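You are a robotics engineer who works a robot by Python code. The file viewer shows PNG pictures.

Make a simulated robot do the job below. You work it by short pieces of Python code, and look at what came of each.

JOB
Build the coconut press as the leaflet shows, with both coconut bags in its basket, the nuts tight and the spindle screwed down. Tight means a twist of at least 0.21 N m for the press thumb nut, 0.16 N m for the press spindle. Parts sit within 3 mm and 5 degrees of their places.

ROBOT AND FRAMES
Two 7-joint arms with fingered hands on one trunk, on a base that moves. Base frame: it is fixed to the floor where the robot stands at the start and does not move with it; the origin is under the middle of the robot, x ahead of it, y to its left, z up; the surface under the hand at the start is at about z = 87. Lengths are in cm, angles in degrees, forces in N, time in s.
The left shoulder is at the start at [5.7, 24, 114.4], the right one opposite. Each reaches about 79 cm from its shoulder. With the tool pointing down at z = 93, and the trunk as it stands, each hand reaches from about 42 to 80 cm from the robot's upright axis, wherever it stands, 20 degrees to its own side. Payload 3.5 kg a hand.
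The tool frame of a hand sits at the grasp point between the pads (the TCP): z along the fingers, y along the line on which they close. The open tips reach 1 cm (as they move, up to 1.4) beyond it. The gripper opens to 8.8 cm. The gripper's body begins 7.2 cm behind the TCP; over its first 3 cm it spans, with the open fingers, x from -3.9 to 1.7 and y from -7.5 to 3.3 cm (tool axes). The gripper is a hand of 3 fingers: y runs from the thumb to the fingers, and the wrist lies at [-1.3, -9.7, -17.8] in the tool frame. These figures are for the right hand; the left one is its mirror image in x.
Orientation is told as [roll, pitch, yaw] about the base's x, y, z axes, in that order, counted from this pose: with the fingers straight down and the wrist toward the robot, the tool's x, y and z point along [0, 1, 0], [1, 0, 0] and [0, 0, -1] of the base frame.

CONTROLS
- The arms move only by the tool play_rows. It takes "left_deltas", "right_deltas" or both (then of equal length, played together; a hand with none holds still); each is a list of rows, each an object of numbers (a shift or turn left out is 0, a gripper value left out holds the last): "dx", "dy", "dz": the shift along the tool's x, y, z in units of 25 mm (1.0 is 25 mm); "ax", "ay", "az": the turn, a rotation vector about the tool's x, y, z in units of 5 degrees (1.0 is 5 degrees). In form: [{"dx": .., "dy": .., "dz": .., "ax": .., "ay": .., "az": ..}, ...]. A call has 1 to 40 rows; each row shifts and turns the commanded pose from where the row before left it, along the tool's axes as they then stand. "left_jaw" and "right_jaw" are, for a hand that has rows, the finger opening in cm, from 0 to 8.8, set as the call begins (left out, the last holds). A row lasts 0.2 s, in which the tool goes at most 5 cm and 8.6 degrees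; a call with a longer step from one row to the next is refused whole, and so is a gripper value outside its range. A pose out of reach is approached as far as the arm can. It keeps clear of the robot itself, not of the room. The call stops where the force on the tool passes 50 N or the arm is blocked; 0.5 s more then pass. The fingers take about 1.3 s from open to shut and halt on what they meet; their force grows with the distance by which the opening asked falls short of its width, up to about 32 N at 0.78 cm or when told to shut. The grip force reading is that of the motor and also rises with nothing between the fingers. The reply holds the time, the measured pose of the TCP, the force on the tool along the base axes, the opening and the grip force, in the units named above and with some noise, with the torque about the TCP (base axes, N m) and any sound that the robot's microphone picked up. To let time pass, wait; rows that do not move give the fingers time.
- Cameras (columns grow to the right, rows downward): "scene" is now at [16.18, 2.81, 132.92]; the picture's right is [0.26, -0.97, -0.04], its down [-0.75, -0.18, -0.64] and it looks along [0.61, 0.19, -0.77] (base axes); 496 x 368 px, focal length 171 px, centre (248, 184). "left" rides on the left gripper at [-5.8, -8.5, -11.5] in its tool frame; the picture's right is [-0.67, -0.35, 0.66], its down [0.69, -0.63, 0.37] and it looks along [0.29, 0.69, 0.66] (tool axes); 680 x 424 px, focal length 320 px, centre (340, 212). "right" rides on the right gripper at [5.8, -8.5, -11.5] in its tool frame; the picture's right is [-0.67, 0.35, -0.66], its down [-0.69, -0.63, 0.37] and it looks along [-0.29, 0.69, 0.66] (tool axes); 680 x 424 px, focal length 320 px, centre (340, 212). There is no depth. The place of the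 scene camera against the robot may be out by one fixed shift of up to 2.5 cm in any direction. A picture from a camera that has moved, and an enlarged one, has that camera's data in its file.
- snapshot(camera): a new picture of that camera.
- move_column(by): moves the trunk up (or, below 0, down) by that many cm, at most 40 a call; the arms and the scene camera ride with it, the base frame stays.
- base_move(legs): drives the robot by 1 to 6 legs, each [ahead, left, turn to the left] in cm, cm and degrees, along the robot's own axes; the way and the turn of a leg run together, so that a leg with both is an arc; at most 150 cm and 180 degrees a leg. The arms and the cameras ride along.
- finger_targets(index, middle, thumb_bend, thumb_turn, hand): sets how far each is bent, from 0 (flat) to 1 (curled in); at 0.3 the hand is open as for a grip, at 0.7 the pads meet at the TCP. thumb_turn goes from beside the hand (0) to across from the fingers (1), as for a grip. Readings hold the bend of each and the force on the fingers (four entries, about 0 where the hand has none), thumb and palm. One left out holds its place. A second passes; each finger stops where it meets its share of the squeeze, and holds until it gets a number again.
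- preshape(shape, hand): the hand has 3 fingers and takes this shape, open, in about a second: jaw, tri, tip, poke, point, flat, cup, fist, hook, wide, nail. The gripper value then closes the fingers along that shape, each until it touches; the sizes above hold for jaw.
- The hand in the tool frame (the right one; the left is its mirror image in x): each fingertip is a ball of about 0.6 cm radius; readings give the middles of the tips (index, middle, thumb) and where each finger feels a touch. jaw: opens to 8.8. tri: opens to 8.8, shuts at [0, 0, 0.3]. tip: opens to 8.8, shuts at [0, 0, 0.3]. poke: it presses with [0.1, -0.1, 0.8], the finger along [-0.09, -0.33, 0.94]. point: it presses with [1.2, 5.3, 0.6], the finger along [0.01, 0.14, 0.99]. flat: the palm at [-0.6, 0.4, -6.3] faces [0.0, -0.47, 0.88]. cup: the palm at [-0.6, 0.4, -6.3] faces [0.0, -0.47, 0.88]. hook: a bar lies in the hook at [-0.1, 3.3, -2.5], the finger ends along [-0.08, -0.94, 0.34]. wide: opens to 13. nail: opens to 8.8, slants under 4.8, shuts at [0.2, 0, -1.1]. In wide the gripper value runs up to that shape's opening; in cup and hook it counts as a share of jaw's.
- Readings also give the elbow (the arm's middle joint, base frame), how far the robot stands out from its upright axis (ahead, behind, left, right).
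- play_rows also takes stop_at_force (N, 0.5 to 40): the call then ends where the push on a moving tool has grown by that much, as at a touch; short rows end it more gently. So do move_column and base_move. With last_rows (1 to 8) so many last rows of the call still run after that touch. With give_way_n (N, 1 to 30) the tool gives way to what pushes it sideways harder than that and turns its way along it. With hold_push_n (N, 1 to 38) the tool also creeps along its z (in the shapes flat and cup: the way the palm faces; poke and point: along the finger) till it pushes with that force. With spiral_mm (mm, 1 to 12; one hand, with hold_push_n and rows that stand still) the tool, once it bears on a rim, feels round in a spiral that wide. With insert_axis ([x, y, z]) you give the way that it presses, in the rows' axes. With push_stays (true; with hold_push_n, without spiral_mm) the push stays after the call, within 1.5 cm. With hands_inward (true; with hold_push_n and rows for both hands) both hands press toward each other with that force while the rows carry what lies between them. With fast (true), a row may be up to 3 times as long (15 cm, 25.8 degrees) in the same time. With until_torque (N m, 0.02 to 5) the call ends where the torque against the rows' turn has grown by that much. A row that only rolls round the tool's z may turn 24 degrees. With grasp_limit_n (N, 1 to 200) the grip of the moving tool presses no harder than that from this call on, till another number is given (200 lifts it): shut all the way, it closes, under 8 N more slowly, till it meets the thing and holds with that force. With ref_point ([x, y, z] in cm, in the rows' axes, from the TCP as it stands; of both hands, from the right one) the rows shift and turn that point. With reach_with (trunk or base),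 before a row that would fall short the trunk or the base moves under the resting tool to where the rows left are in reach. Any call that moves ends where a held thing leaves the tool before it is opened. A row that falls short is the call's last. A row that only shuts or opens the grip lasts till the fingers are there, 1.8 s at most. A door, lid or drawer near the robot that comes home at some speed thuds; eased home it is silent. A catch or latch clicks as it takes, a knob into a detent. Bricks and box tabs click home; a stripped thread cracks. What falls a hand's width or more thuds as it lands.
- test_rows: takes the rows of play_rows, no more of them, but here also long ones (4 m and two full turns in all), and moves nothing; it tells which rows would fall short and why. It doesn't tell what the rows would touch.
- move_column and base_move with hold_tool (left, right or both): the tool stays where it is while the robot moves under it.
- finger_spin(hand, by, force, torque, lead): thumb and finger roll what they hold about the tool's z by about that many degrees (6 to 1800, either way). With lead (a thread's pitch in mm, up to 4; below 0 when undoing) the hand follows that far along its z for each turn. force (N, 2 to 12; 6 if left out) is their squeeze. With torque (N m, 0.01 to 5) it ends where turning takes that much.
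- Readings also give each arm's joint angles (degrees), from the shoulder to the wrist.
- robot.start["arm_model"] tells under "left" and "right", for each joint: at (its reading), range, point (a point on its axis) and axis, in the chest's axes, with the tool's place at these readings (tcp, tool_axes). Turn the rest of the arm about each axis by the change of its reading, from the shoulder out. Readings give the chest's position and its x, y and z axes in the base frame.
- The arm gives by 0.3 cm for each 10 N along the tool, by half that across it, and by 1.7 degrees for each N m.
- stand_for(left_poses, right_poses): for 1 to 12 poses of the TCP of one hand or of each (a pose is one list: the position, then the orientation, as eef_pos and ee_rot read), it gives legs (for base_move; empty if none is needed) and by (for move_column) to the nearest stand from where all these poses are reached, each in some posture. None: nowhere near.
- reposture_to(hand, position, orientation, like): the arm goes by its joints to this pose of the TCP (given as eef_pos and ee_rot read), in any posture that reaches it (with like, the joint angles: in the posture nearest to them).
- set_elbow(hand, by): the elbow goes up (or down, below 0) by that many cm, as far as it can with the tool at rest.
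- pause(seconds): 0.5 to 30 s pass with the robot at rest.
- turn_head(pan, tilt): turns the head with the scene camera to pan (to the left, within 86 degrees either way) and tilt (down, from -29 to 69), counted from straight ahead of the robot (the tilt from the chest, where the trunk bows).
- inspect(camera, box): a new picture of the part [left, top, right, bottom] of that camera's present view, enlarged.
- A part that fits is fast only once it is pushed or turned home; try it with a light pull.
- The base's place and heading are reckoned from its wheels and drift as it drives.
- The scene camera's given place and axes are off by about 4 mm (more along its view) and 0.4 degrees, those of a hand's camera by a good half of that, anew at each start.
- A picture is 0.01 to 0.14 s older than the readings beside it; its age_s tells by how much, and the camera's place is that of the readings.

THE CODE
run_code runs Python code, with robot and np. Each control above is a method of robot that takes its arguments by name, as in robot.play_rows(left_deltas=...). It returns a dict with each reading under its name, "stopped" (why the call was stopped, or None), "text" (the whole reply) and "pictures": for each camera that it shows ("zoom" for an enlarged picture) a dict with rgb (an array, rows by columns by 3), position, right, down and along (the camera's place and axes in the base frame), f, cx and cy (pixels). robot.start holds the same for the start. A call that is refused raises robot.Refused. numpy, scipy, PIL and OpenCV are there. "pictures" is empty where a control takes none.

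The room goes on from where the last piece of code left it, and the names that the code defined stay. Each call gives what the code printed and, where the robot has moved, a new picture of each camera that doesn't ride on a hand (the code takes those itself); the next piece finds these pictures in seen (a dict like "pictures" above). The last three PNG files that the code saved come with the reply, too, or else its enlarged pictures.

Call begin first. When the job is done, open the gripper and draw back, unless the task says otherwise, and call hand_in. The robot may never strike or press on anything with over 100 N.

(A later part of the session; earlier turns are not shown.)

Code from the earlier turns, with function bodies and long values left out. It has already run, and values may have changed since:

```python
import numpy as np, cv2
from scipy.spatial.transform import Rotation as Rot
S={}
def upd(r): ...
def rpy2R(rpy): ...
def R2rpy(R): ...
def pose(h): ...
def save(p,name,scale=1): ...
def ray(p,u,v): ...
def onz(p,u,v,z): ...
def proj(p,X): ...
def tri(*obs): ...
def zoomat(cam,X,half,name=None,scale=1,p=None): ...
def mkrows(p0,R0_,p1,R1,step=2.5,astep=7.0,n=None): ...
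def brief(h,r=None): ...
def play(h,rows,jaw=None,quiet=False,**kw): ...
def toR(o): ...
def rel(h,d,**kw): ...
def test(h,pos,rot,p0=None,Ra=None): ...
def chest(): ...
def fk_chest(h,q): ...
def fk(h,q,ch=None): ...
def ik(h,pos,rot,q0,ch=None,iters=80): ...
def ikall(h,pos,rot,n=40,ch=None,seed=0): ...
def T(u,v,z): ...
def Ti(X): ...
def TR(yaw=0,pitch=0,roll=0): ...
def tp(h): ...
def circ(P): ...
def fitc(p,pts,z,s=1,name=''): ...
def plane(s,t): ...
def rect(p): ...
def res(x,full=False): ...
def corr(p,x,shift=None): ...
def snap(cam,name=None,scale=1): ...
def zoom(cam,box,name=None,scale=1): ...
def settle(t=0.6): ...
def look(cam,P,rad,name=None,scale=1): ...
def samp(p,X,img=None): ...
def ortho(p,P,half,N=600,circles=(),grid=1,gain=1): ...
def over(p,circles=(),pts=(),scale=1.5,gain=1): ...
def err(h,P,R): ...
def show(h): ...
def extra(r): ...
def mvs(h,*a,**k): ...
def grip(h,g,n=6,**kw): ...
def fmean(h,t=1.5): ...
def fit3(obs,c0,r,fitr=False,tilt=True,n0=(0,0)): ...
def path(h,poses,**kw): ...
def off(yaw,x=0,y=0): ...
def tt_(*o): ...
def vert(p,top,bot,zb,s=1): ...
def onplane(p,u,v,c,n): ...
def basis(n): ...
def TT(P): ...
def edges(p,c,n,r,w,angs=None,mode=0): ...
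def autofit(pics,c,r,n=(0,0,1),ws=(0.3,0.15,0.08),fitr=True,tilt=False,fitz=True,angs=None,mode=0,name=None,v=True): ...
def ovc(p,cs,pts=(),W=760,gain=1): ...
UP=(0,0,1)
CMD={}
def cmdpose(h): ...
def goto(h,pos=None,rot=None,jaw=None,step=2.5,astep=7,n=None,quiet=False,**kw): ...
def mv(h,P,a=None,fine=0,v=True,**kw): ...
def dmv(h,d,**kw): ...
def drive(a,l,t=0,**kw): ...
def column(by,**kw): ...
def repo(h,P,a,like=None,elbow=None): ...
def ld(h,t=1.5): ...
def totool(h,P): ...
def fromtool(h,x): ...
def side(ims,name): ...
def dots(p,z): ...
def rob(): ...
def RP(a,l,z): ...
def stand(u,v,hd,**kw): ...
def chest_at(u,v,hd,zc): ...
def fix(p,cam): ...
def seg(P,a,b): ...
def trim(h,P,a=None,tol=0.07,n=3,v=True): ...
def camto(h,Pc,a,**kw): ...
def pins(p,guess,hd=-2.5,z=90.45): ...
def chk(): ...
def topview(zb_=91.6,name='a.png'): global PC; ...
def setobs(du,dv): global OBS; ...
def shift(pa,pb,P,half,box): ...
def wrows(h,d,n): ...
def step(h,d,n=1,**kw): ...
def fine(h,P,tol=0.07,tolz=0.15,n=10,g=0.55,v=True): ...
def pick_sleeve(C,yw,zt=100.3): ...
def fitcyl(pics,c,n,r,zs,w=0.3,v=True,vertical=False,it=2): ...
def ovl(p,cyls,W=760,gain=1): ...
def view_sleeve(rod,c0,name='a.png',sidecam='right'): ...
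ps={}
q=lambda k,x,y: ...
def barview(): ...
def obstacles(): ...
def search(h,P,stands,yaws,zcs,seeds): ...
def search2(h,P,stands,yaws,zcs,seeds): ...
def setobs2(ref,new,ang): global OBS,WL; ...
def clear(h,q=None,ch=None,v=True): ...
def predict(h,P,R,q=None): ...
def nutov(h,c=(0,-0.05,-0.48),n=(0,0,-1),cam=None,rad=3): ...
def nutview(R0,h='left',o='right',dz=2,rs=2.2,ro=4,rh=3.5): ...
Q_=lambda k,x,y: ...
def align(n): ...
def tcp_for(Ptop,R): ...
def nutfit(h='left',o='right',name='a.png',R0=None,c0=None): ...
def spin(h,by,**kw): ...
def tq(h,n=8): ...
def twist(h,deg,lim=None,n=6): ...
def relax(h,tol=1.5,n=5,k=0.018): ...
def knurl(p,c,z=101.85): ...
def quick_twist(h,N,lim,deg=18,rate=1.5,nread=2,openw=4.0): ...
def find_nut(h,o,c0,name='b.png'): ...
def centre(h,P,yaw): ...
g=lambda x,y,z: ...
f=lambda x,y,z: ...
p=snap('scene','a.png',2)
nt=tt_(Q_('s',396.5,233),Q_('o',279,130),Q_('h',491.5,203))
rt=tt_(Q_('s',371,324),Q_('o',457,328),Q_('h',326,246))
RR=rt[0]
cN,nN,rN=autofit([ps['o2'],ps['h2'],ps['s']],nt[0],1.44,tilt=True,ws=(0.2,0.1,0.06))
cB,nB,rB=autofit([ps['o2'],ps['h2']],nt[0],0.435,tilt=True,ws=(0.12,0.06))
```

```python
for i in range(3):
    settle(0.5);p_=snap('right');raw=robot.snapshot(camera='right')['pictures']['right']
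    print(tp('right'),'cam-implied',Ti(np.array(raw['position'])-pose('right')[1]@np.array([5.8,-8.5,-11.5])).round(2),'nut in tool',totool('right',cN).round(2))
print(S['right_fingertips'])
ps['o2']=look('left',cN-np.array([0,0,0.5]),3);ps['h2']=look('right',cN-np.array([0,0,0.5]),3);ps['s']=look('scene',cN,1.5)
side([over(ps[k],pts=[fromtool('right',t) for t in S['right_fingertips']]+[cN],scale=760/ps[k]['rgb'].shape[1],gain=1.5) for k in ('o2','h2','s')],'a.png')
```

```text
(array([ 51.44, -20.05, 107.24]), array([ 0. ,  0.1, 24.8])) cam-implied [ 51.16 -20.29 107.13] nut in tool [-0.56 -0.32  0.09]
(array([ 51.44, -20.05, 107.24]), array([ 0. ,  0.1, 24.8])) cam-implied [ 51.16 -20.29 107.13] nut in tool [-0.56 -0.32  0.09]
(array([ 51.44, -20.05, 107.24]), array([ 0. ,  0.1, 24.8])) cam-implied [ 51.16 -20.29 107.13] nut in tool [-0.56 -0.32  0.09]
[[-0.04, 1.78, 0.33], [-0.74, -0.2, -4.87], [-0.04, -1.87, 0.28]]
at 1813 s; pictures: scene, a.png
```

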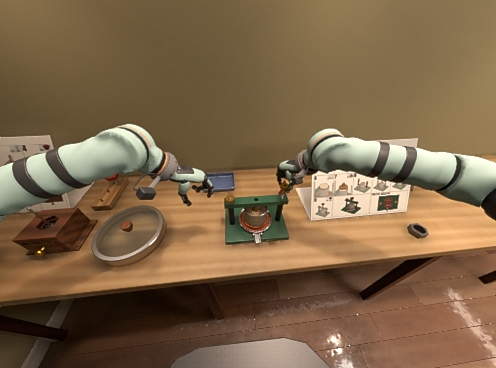

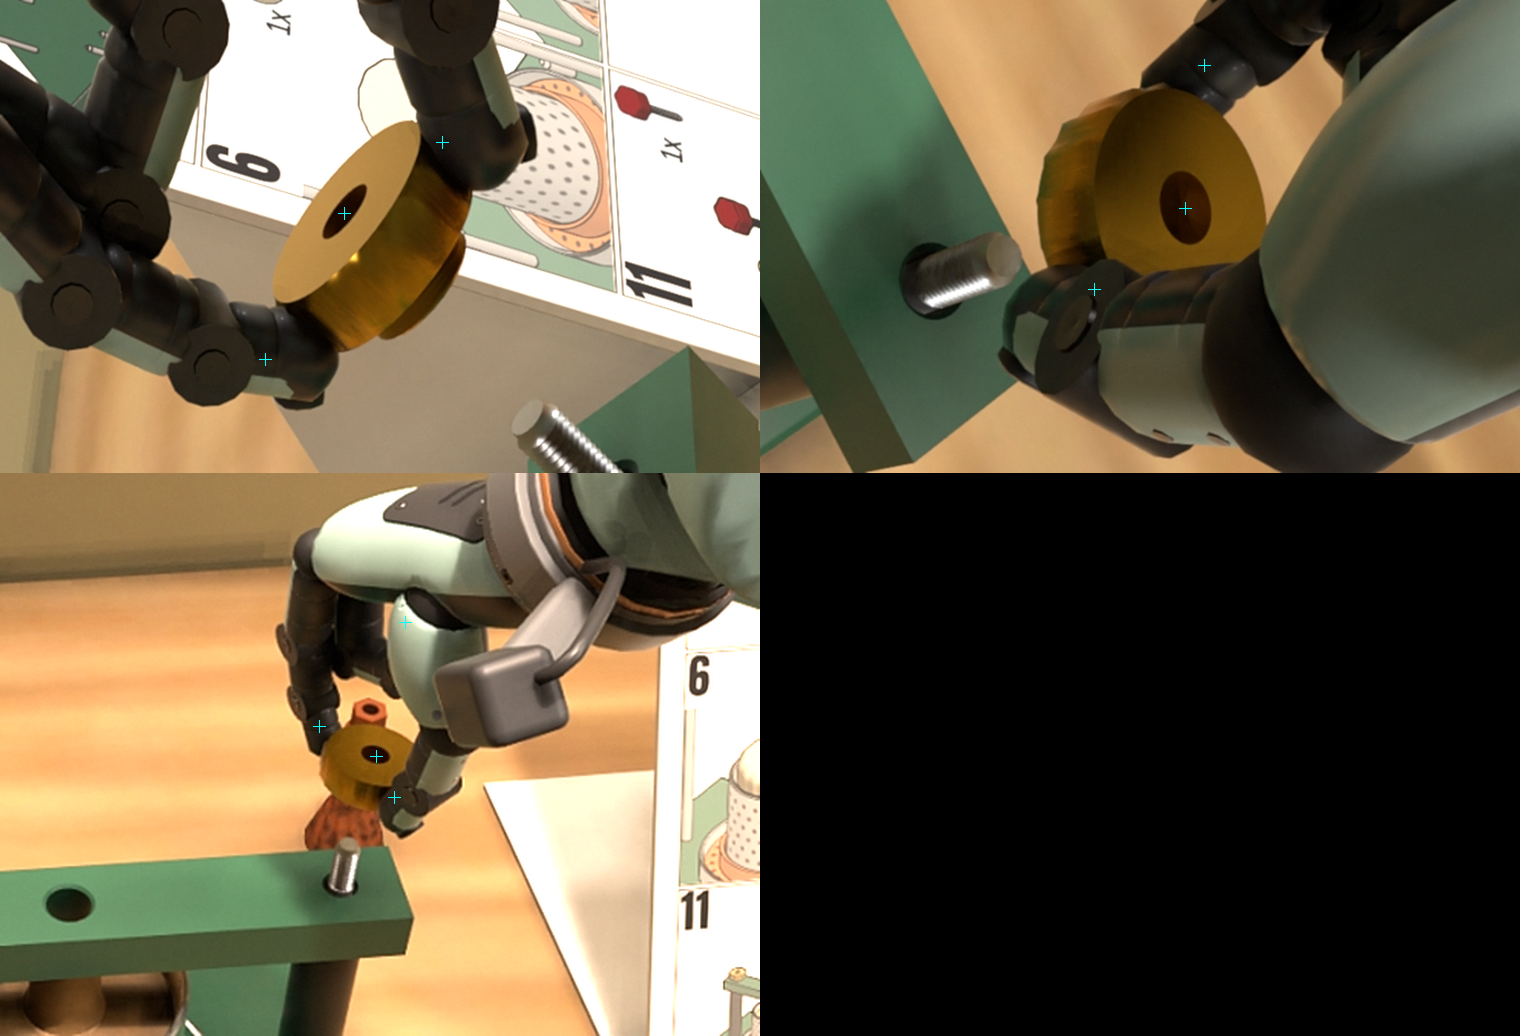

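```python
def rawcam(h):
    p=robot.snapshot(camera=h)['pictures'][h];C=np.stack([p['right'],p['down'],p['along']],1);U,_,Vt=np.linalg.svd(C);return np.array(p['position'],float),U@Vt
D={'left':[],'right':[]}
rs=np.random.RandomState(1)
for i in range(16):
    sg=1 if i%2==0 else -1
    rows=[dict(dz=-0.2*sg,dx=0.1*sg)]
    upd(robot.play_rows(left_deltas=rows,right_deltas=rows));settle(0.5)
    for h in D:
        c,C=rawcam(h);p_,R_=pose(h);D[h].append((C.T@(p_-c),C.T@R_,Ti(c)))
CAMT={}
for h in D:
    o=np.array([d[0] for d in D[h]]);M=Rot.from_matrix([d[1] for d in D[h]]).mean()
    CAMT[h]=(o.mean(0),M.as_matrix());print(h,'offset in tool',(M.as_matrix().T@-o.mean(0)).round(2),'scatter',o.std(0).round(2),'rot scatter',np.degrees((Rot.from_matrix([d[1] for d in D[h]])*M.inv()).magnitude()).mean().round(2))
    print('  cam repeat',np.array([d[2] for d in D[h]])[1::2].std(0).round(3),np.array([d[2] for d in D[h]])[1::2].mean(0).round(2),D[h][1][2].round(2),D[h][-1][2].round(2))
```

```text
left offset in tool [ -5.85  -8.65 -11.37] scatter [0.08 0.08 0.09] rot scatter 0.11
  cam repeat [0.061 0.055 0.068] [ 35.9    9.94 121.44] [ 35.8    9.92 121.56] [ 35.86  10.   121.46]
right offset in tool [  5.74  -8.61 -11.49] scatter [0.09 0.1  0.09] rot scatter 0.09
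  cam repeat [0.074 0.074 0.039] [ 41.29 -18.62 118.65] [ 41.24 -18.61 118.62] [ 41.19 -18.7  118.67]
at 1830 s; pictures: scene
```

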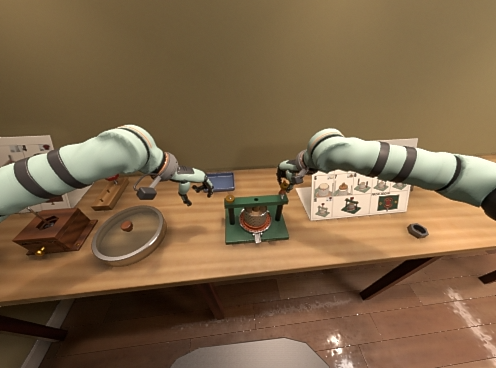

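```python
def tpose(h):
    c,C=rawcam(h);p_,R_=pose(h);return Ti((c+C@CAMT[h][0]+p_)/2)
def rel(h,d=(0,0,0),Rw=None,about=None,n=None,**kw):
    "relative move: shift d (table frame) and world rotation Rw about table point 'about'"
    p_,R_=pose(h);p0=TT(tpose(h));Rw=np.eye(3) if Rw is None else Rw
    p1=p0+TT(np.array(d,float))
    if about is not None: p1=p1+(Rw-np.eye(3))@(p0-TT(np.array(about,float)))
    ang=np.degrees(Rot.from_matrix(Rw).magnitude())
    n=n or int(max(1,np.ceil(np.linalg.norm(p1-p0)/0.4),np.ceil(ang/2)))
    r=play(h,mkrows(p0,R_,p1,Rw@R_,n=n),quiet=True,**kw);extra(r);CMD.pop(h,None);settle(0.5);return r
def nutmeas(h,o,c0,R0,name='a.png'):
    C=(c0+R0)/2
    ps['o']=look(o,C-np.array([0,0,0.3]),2.8);ps['h']=look(h,C,2.4);ps['s']=look('scene',C,1.5)
    cN,nN,rN=autofit([ps['o'],ps['h'],ps['s']],c0,1.45,tilt=True,fitr=False,ws=(0.25,0.12,0.06))
    cB,nB,rB=autofit([ps['o'],ps['h']],cN,0.44,tilt=True,fitr=False,ws=(0.12,0.06))
    side([ovl(ps[k],[(cN,nN,rN,0,0),(cB,nB,rB,0,0),(R0,UP,0.39,-1.5,0)],gain=1.5) for k in 'ohs'],name)
    b=cN-1.5*nN;print('bore foot - rod',(b-R0).round(2),'nut - tcp in tool',(pose(h)[1].T@TT(cN-tpose(h))).round(2))
    return cN,nN
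cN,nN=nutmeas('right','left',cN,RR,'b.png')
rel('right',RR+np.array([0,0,2.1])-cN,align(nN),about=cN)
cN,nN=nutmeas('right','left',RR+np.array([0,0,2.1]),RR);show('right')
```

```text
fit c [ 51.45 -20.72 107.16] n [-0.03  -0.034  0.999] dia 2.9 inl 169 / 225
fit c [ 51.52 -20.83 107.13] n [-0.114  0.007  0.993] dia 0.88 inl 125 / 146
bore foot - rod [-0.05 -0.2   2.5 ] nut - tcp in tool [-0.43 -0.13  0.03]
fit c [ 51.54 -20.33 105.28] n [0.027 0.033 0.999] dia 2.9 inl 175 / 227
fit c [ 51.6  -20.44 105.24] n [-0.071  0.108  0.992] dia 0.88 inl 119 / 145
bore foot - rod [-0.04  0.09  0.62] nut - tcp in tool [-0.43 -0.1   0.01]
t=1831.8 right P=[51.46, -19.86, 105.3] rpy=[-0.9, 2.5, 25.2] F=[0.5, -0.4, -1.7] Tq=[0.03, -0.01, -0.02] gap=2.42 gf=8.4 ff=[6.4, 0.1, 0.1, 0.0, 6.6, 0.0] q=[69, 60, -65, 106, 81, -72, 62] el=[27.0, -48.0, 125.0]
at 1832 s; pictures: scene, b.png, a.png
```

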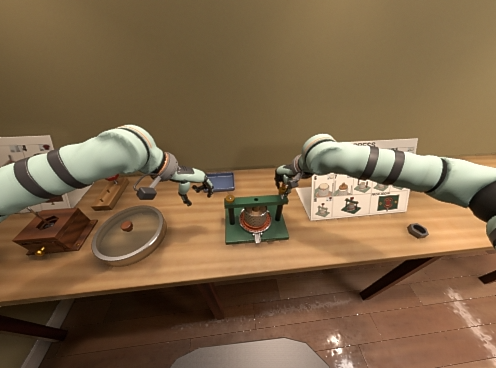

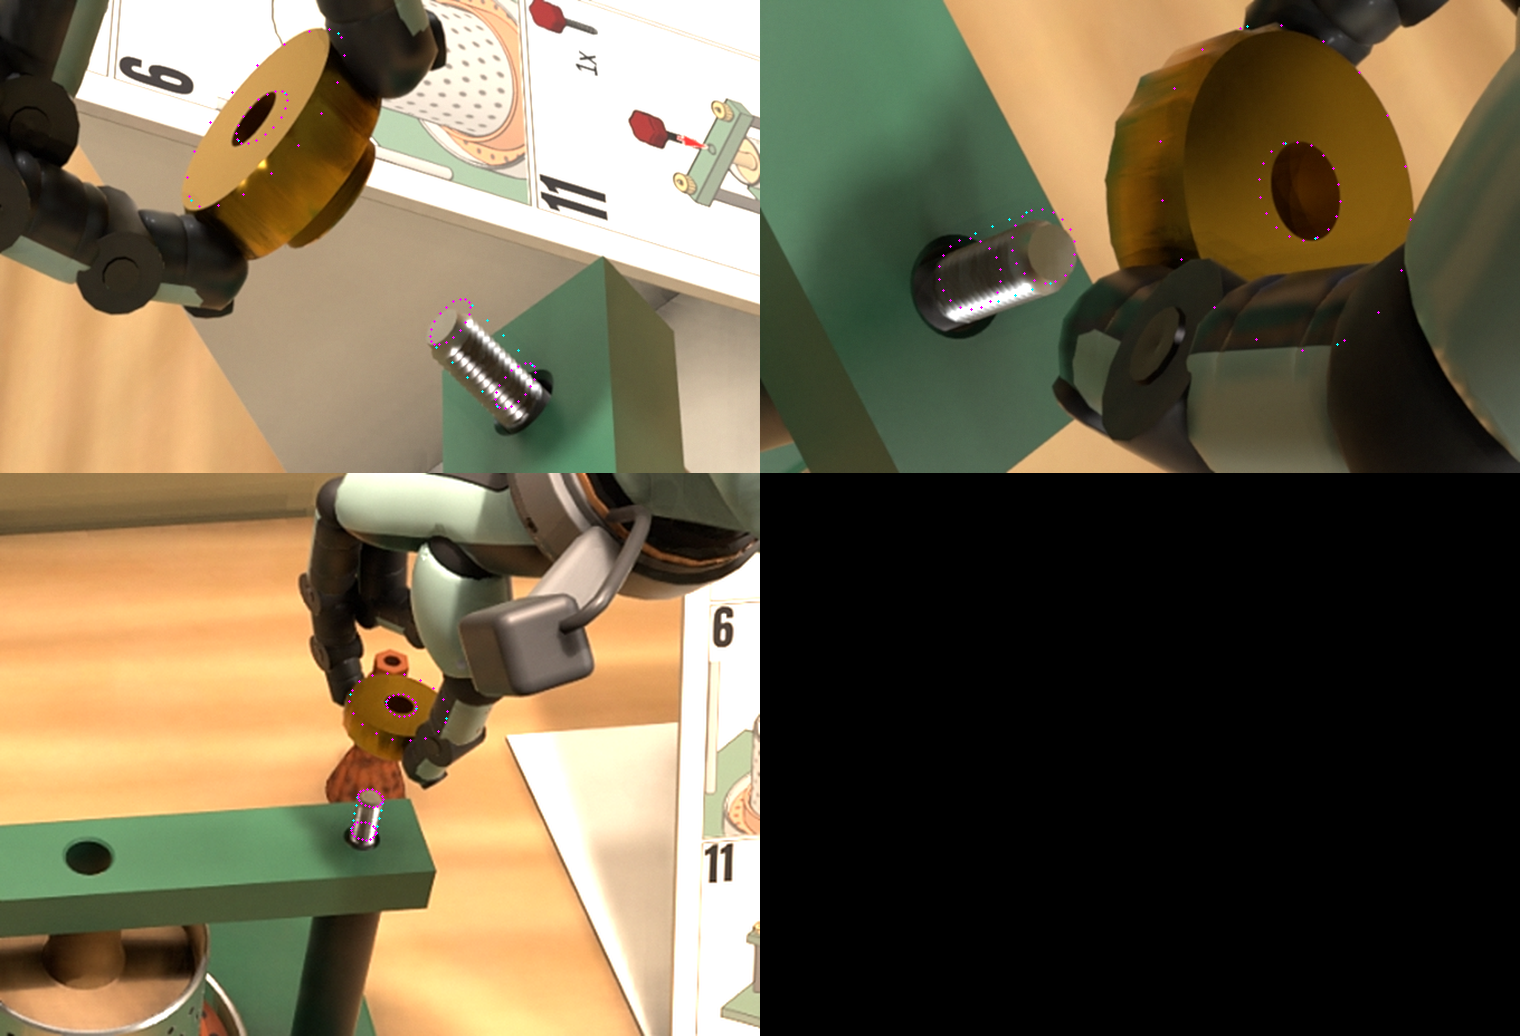

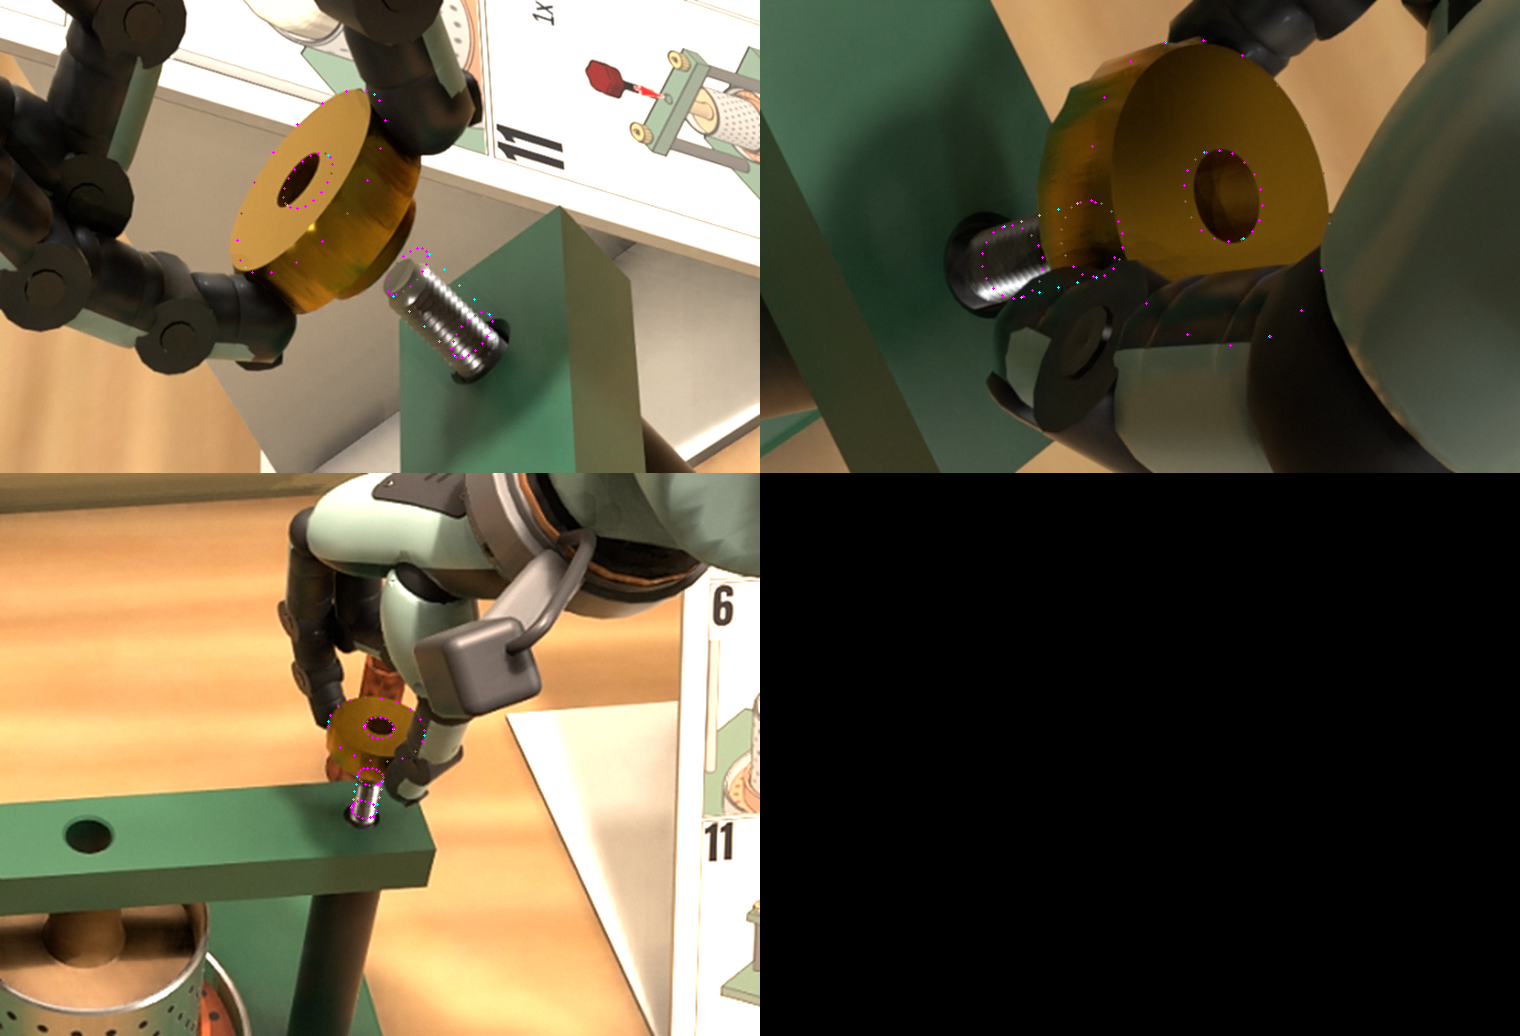

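```python
def anchor(p,x,y,X,s=1):
    "shift the camera so that pixel (x,y) looks at table point X"
    o=np.array(p['position']);d=np.array(p['along'])+(x/s-p['cx'])/p['f']*np.array(p['right'])+(y/s-p['cy'])/p['f']*np.array(p['down']);d/=np.linalg.norm(d)
    e=TT(X)-o;e=e-d*(e@d);q=dict(p);q['position']=o+e;print('anchor shift',Ti(e).round(2));return q
ps['o']=anchor(ps['o'],400,275,RR,760/680)
nt=tt_(Q_('o',298,179),Q_('h',467,195),Q_('s',379,252.5));print(nt)
n0=np.array([0.08,-0.056,1.])
for k in 'oh':
    c_,n_,r_=autofit([ps[k]],nt[0],1.46,n=n0/np.linalg.norm(n0),tilt=True,fitr=False,ws=(0.15,0.08,0.05))
cN,nN,rN=autofit([ps['o'],ps['h'],ps['s']],nt[0],1.46,n=n0/np.linalg.norm(n0),tilt=True,fitr=False,ws=(0.15,0.08,0.05))
side([ovl(ps[k],[(cN,nN,rN,0,0),(cN,nN,0.44,0,0),(cN,nN,0.85,-1.5,-1.5),(RR,UP,0.39,-1.5,0)],gain=1.5) for k in 'ohs'],'a.png')
```

```text
anchor shift [-0.1  -0.03 -0.04]
(array([ 51.57, -20.43, 105.35]), [0.01, 0.02, 0.03])
fit c [ 51.53 -20.34 105.36] n [ 0.078 -0.059  0.995] dia 2.92 inl 87 / 88
fit c [ 51.97 -20.49 104.87] n [ 0.054 -0.053  0.997] dia 2.92 inl 81 / 84
fit c [ 51.58 -20.45 105.3 ] n [ 0.079 -0.056  0.995] dia 2.92 inl 218 / 235
at 1832 s; pictures: a.png
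```

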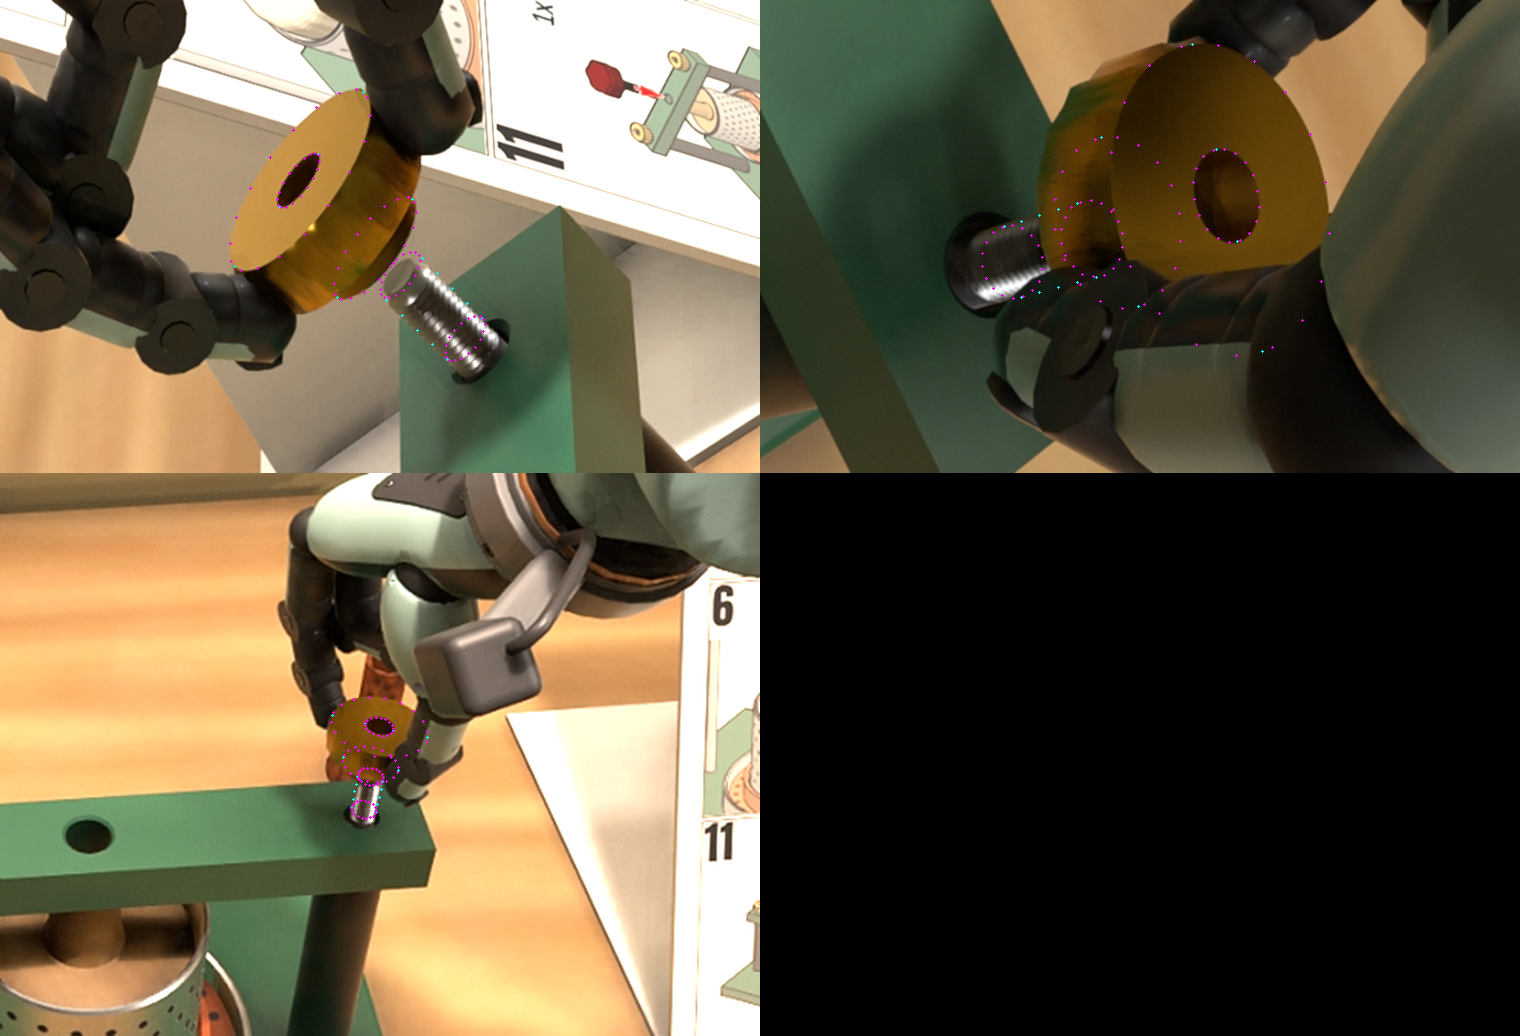

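```python
ANC={'left':np.array([-0.1,-0.03,-0.04]),'right':np.zeros(3),'scene':np.zeros(3)}
def look2(cam,P,rad):
    p=look(cam,P,rad);p['position']=np.array(p['position'])+TT(ANC[cam]);return p
def nutmeas(h,o,c0,R0,name='a.png',n0=UP):
    C=(c0+R0)/2
    ps['o']=look2(o,C-np.array([0,0,0.3]),2.8);ps['h']=look2(h,C,2.4);ps['s']=look2('scene',C,1.5)
    cN,nN,rN=autofit([ps['o'],ps['h'],ps['s']],c0,1.46,n=n0,tilt=True,fitr=False,ws=(0.2,0.1,0.06))
    side([ovl(ps[k],[(cN,nN,rN,0,0),(cN,nN,0.44,0,0),(cN,nN,0.85,-1.5,-1.5),(R0,UP,0.39,-1.5,0)],gain=1.5) for k in 'ohs'],name)
    b=cN-1.5*nN;print('bore foot - rod',(b-R0).round(2),'nut - tcp in tool',(pose(h)[1].T@TT(cN-tpose(h))).round(2))
    return cN,nN
rel('right',RR+np.array([0,0,1.9])-cN,align(nN),about=cN)
cN,nN=nutmeas('right','left',RR+np.array([0,0,1.9]),RR);show('right')
```

```text
fit c [ 51.6  -20.43 105.04] n [-0.    -0.005  1.   ] dia 2.92 inl 216 / 247
bore foot - rod [0.06 0.05 0.38] nut - tcp in tool [-0.48 -0.11 -0.1 ]
t=1833.4 right P=[51.47, -19.99, 104.91] rpy=[-5.6, -0.4, 25.0] F=[0.6, -0.1, -1.3] Tq=[0.01, -0.0, 0.02] gap=2.42 gf=7.5 ff=[6.5, 0.0, 0.0, 0.0, 6.5, 0.0] q=[68, 59, -66, 110, 74, -74, 66] el=[27.0, -48.0, 125.0]
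at 1833 s; pictures: scene, a.png
```

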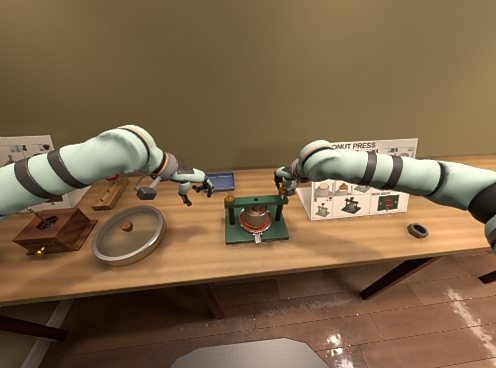

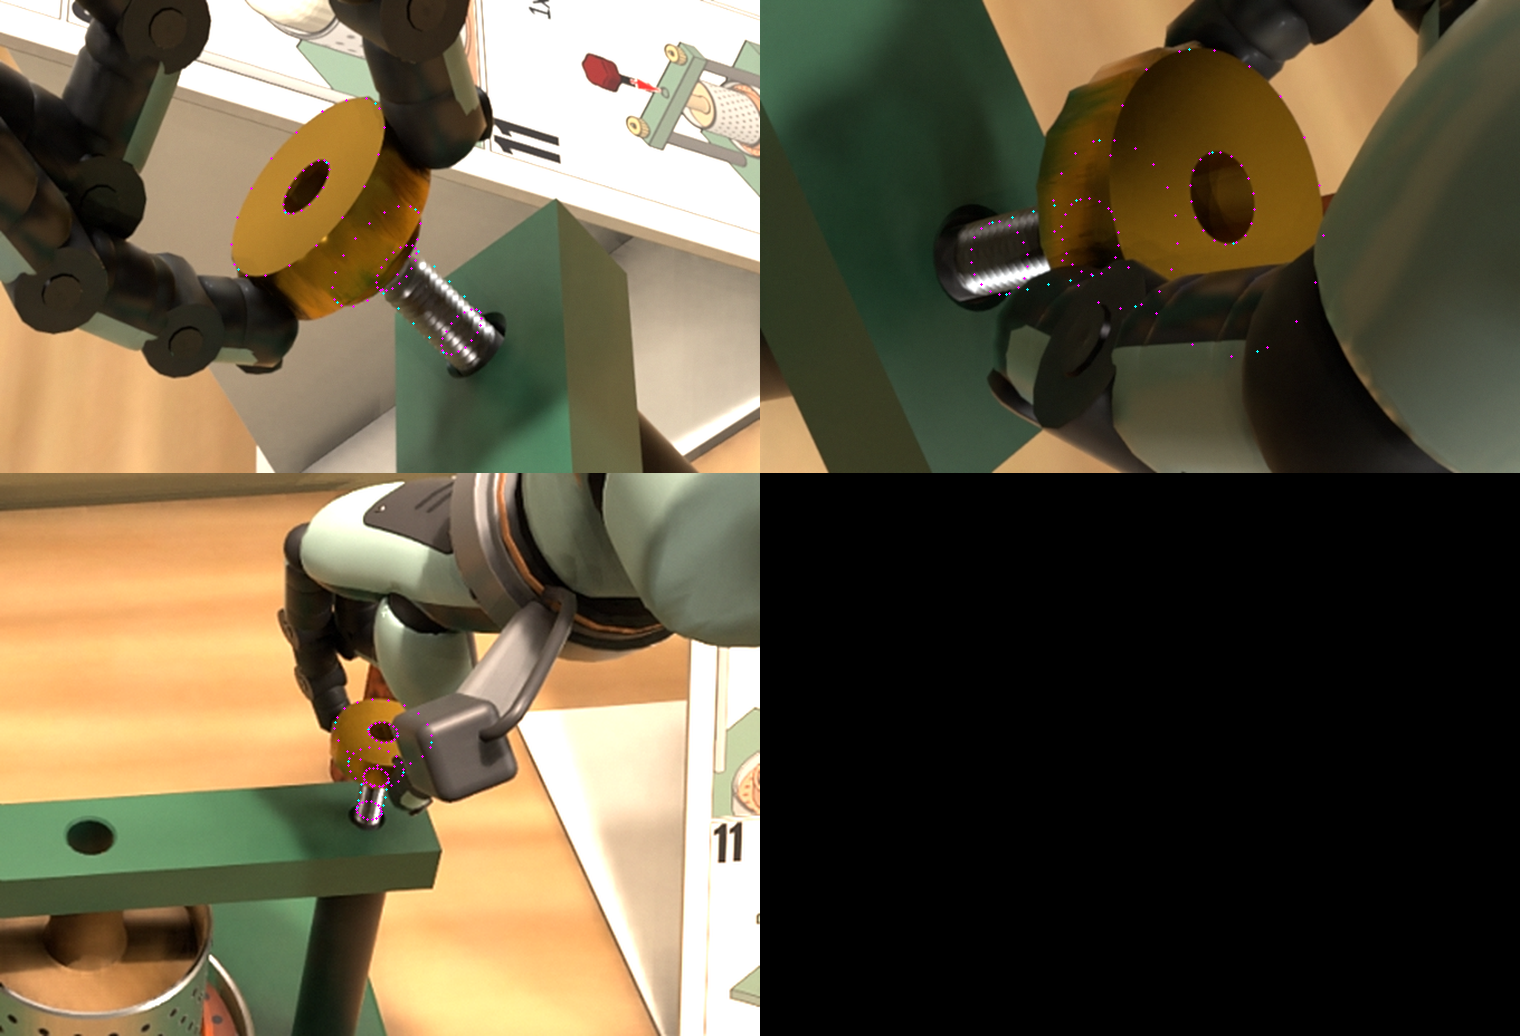

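```python
rel('right',(-0.05,-0.04,0))
for k in range(11):
    r=step('right',(0,0,-0.2),2,stop_at_force=3);settle(0.7);F=Ti(S['right_mean force']);print(tp('right')[0],F.round(1))
    if r['stopped'] or F[2]>0.3: break
cN,nN=nutmeas('right','left',np.r_[RR[:2],tpose('right')[2]+0.12],RR)
```

```text
[ 51.48 -20.12 104.72] [-0.3  0.3 -0.8]
[ 51.43 -20.12 104.45] [ 0.   0.2 -0.3]
[ 51.46 -20.03 104.4 ] [ 0.2  0.4 -0.3]
[ 51.48 -20.03 104.09] [-0.1  0.4 -0.7]
[ 51.56 -19.95 103.83] [ 0.2  0.4 -0.5]
[ 51.53 -20.03 103.75] [-0.  -0.1 -0.7]
[ 51.49 -19.97 103.44] [0.9 1.7 0.2]
   !! stopped in row 2 (right hand): the force on the tool changed by as much as was asked; the commanded pose now lies on the row's line, as far along as the tool got
[ 51.46 -20.08 103.38] [-0.2  2.  -1.8]
fit c [ 51.6  -20.46 103.37] n [-0.055  0.002  0.998] dia 2.92 inl 162 / 212
bore foot - rod [ 0.14  0.01 -1.29] nut - tcp in tool [-0.41 -0.08  0.01]
at 1847 s; pictures: scene, a.png
```

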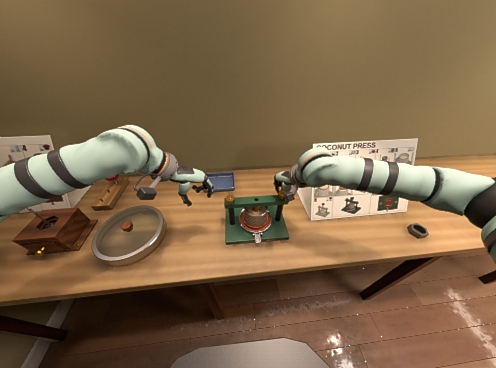

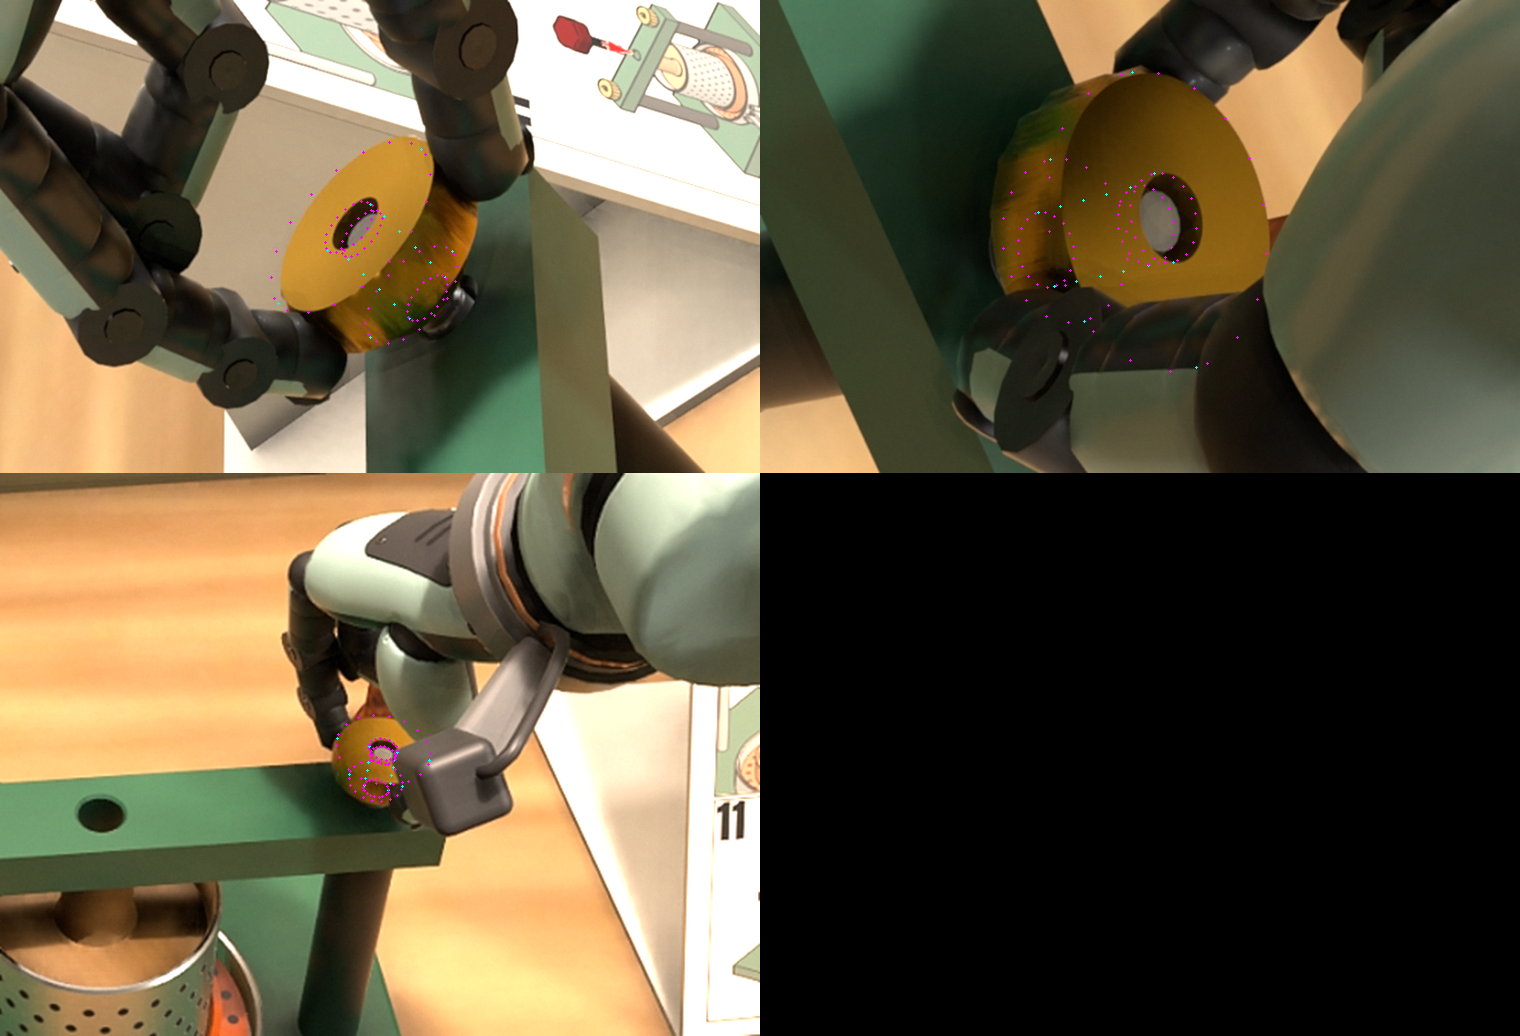

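```python
def centre2(h,P,yaw=None,n=4,stop=4):
    P=np.array(P,float);Rw=None
    if yaw is not None: Rw=TR(*np.atleast_1d(yaw))@pose(h)[1].T
    r=rel(h,P-tpose(h),Rw,stop_at_force=stop)
    if r['stopped']: raise RuntimeError('stopped')
    for k in range(n):
        e=P-tpose(h);wig=np.array([0,0,0.12])*(1 if k%2==0 else -1)*0
        play(h,wrows(h,e/(k+1)+np.array([0,0,0.15]),1)+wrows(h,(0,0,-0.15),1),quiet=True);settle(0.5)
    CMD.pop(h,None);print('centred',(tpose(h)-P).round(2),tp(h)[1])
grip('right',4.0,n=4);settle(0.5)
NR=RR[:2].copy()
centre2('right',(*NR,103.15),25)
r=spin('right',720,force=6,torque=0.1,lead=1.5)
cN,nN=nutmeas('right','left',np.r_[NR,103.1],RR)
```

```text
t=1849.0 right P=[51.5, -20.24, 103.32] rpy=[-5.6, -0.4, 25.0] F=[-0.5, 0.6, -0.9] Tq=[0.02, -0.01, 0.04] gap=4.03 gf=0.1 ff=[0.1, 0.0, 0.1, 0.0, 0.0, 0.0] q=[66, 58, -67, 109, 71, -72, 66] el=[27.0, -48.0, 123.0]
   tips [[-0.01, 2.53, 0.37], [-0.78, -0.37, -3.9], [0.0, -2.72, 0.25]]
centred [-0.1   0.01  0.05] [-0.6 -0.1 25.1]
   !! fingers rolled: 717.0 | strokes: 18
t=1894.5 right P=[51.58, -20.55, 102.83] rpy=[-0.6, -0.1, 25.1] F=[0.4, -0.8, 0.7] Tq=[0.02, 0.0, 0.01] gap=3.49 gf=0.1 ff=[0.1, 0.1, 0.1, 0.0, 0.0, 0.0] q=[65, 60, -65, 107, 74, -67, 62] el=[27.0, -49.0, 123.0]
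fit c [ 51.43 -20.37 103.17] n [0.013 0.004 1.   ] dia 2.92 inl 168 / 229
bore foot - rod [-0.13  0.09 -1.49] nut - tcp in tool [ 0.12 -0.08 -0.35]
at 1895 s; pictures: scene, a.png
```

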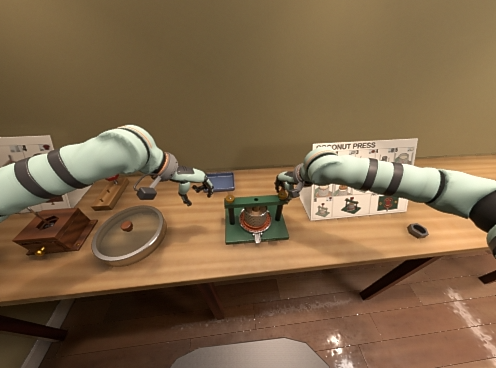

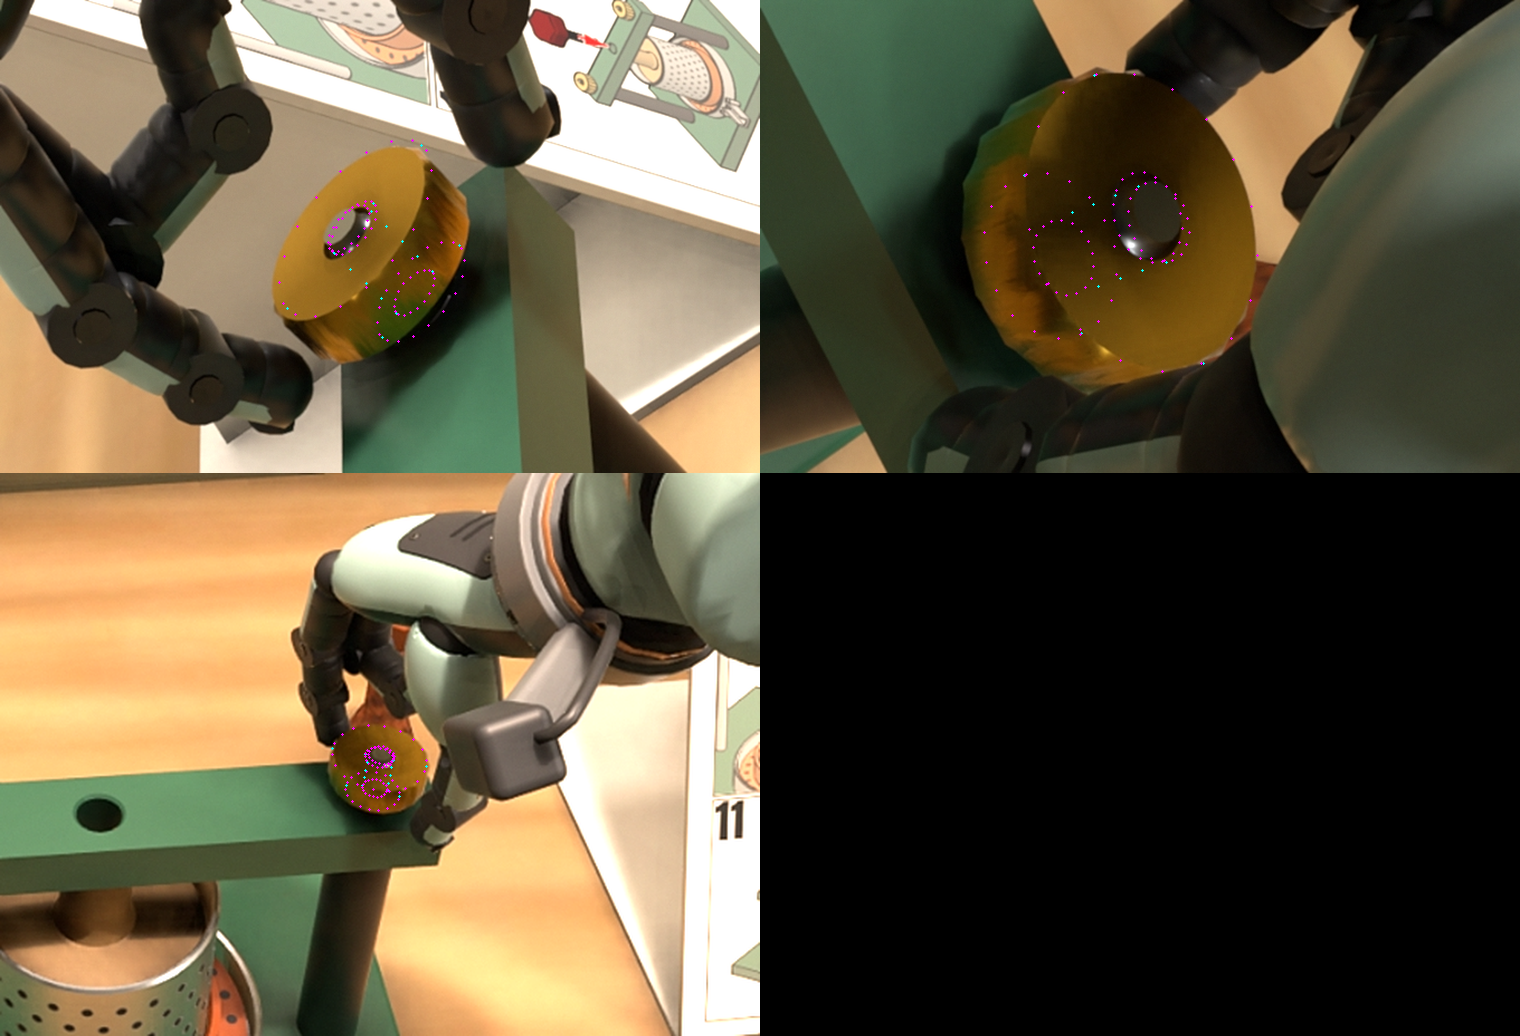

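```python
r=spin('right',720,force=7,torque=0.1,lead=1.5)
cN,nN=nutmeas('right','left',np.r_[NR,102.88],RR)
```

```text
!! fingers rolled: 420.0 | strokes: 11 | stopped: the twist at the wrist rose to the torque asked for
t=1919.9 right P=[51.57, -20.36, 102.73] rpy=[-0.6, -0.1, 25.1] F=[-0.5, -0.7, -0.1] Tq=[-0.01, 0.01, 0.0] gap=3.08 gf=0.1 ff=[0.0, 0.0, 0.0, 0.0, 0.0, 0.1] q=[64, 60, -65, 107, 74, -67, 62] el=[26.0, -49.0, 123.0]
fit c [ 51.47 -20.41 102.96] n [-0.066 -0.001  0.998] dia 2.92 inl 186 / 229
bore foot - rod [ 0.03  0.06 -1.7 ] nut - tcp in tool [-0.03 -0.04 -0.25]
at 1920 s; pictures: scene, a.png
```

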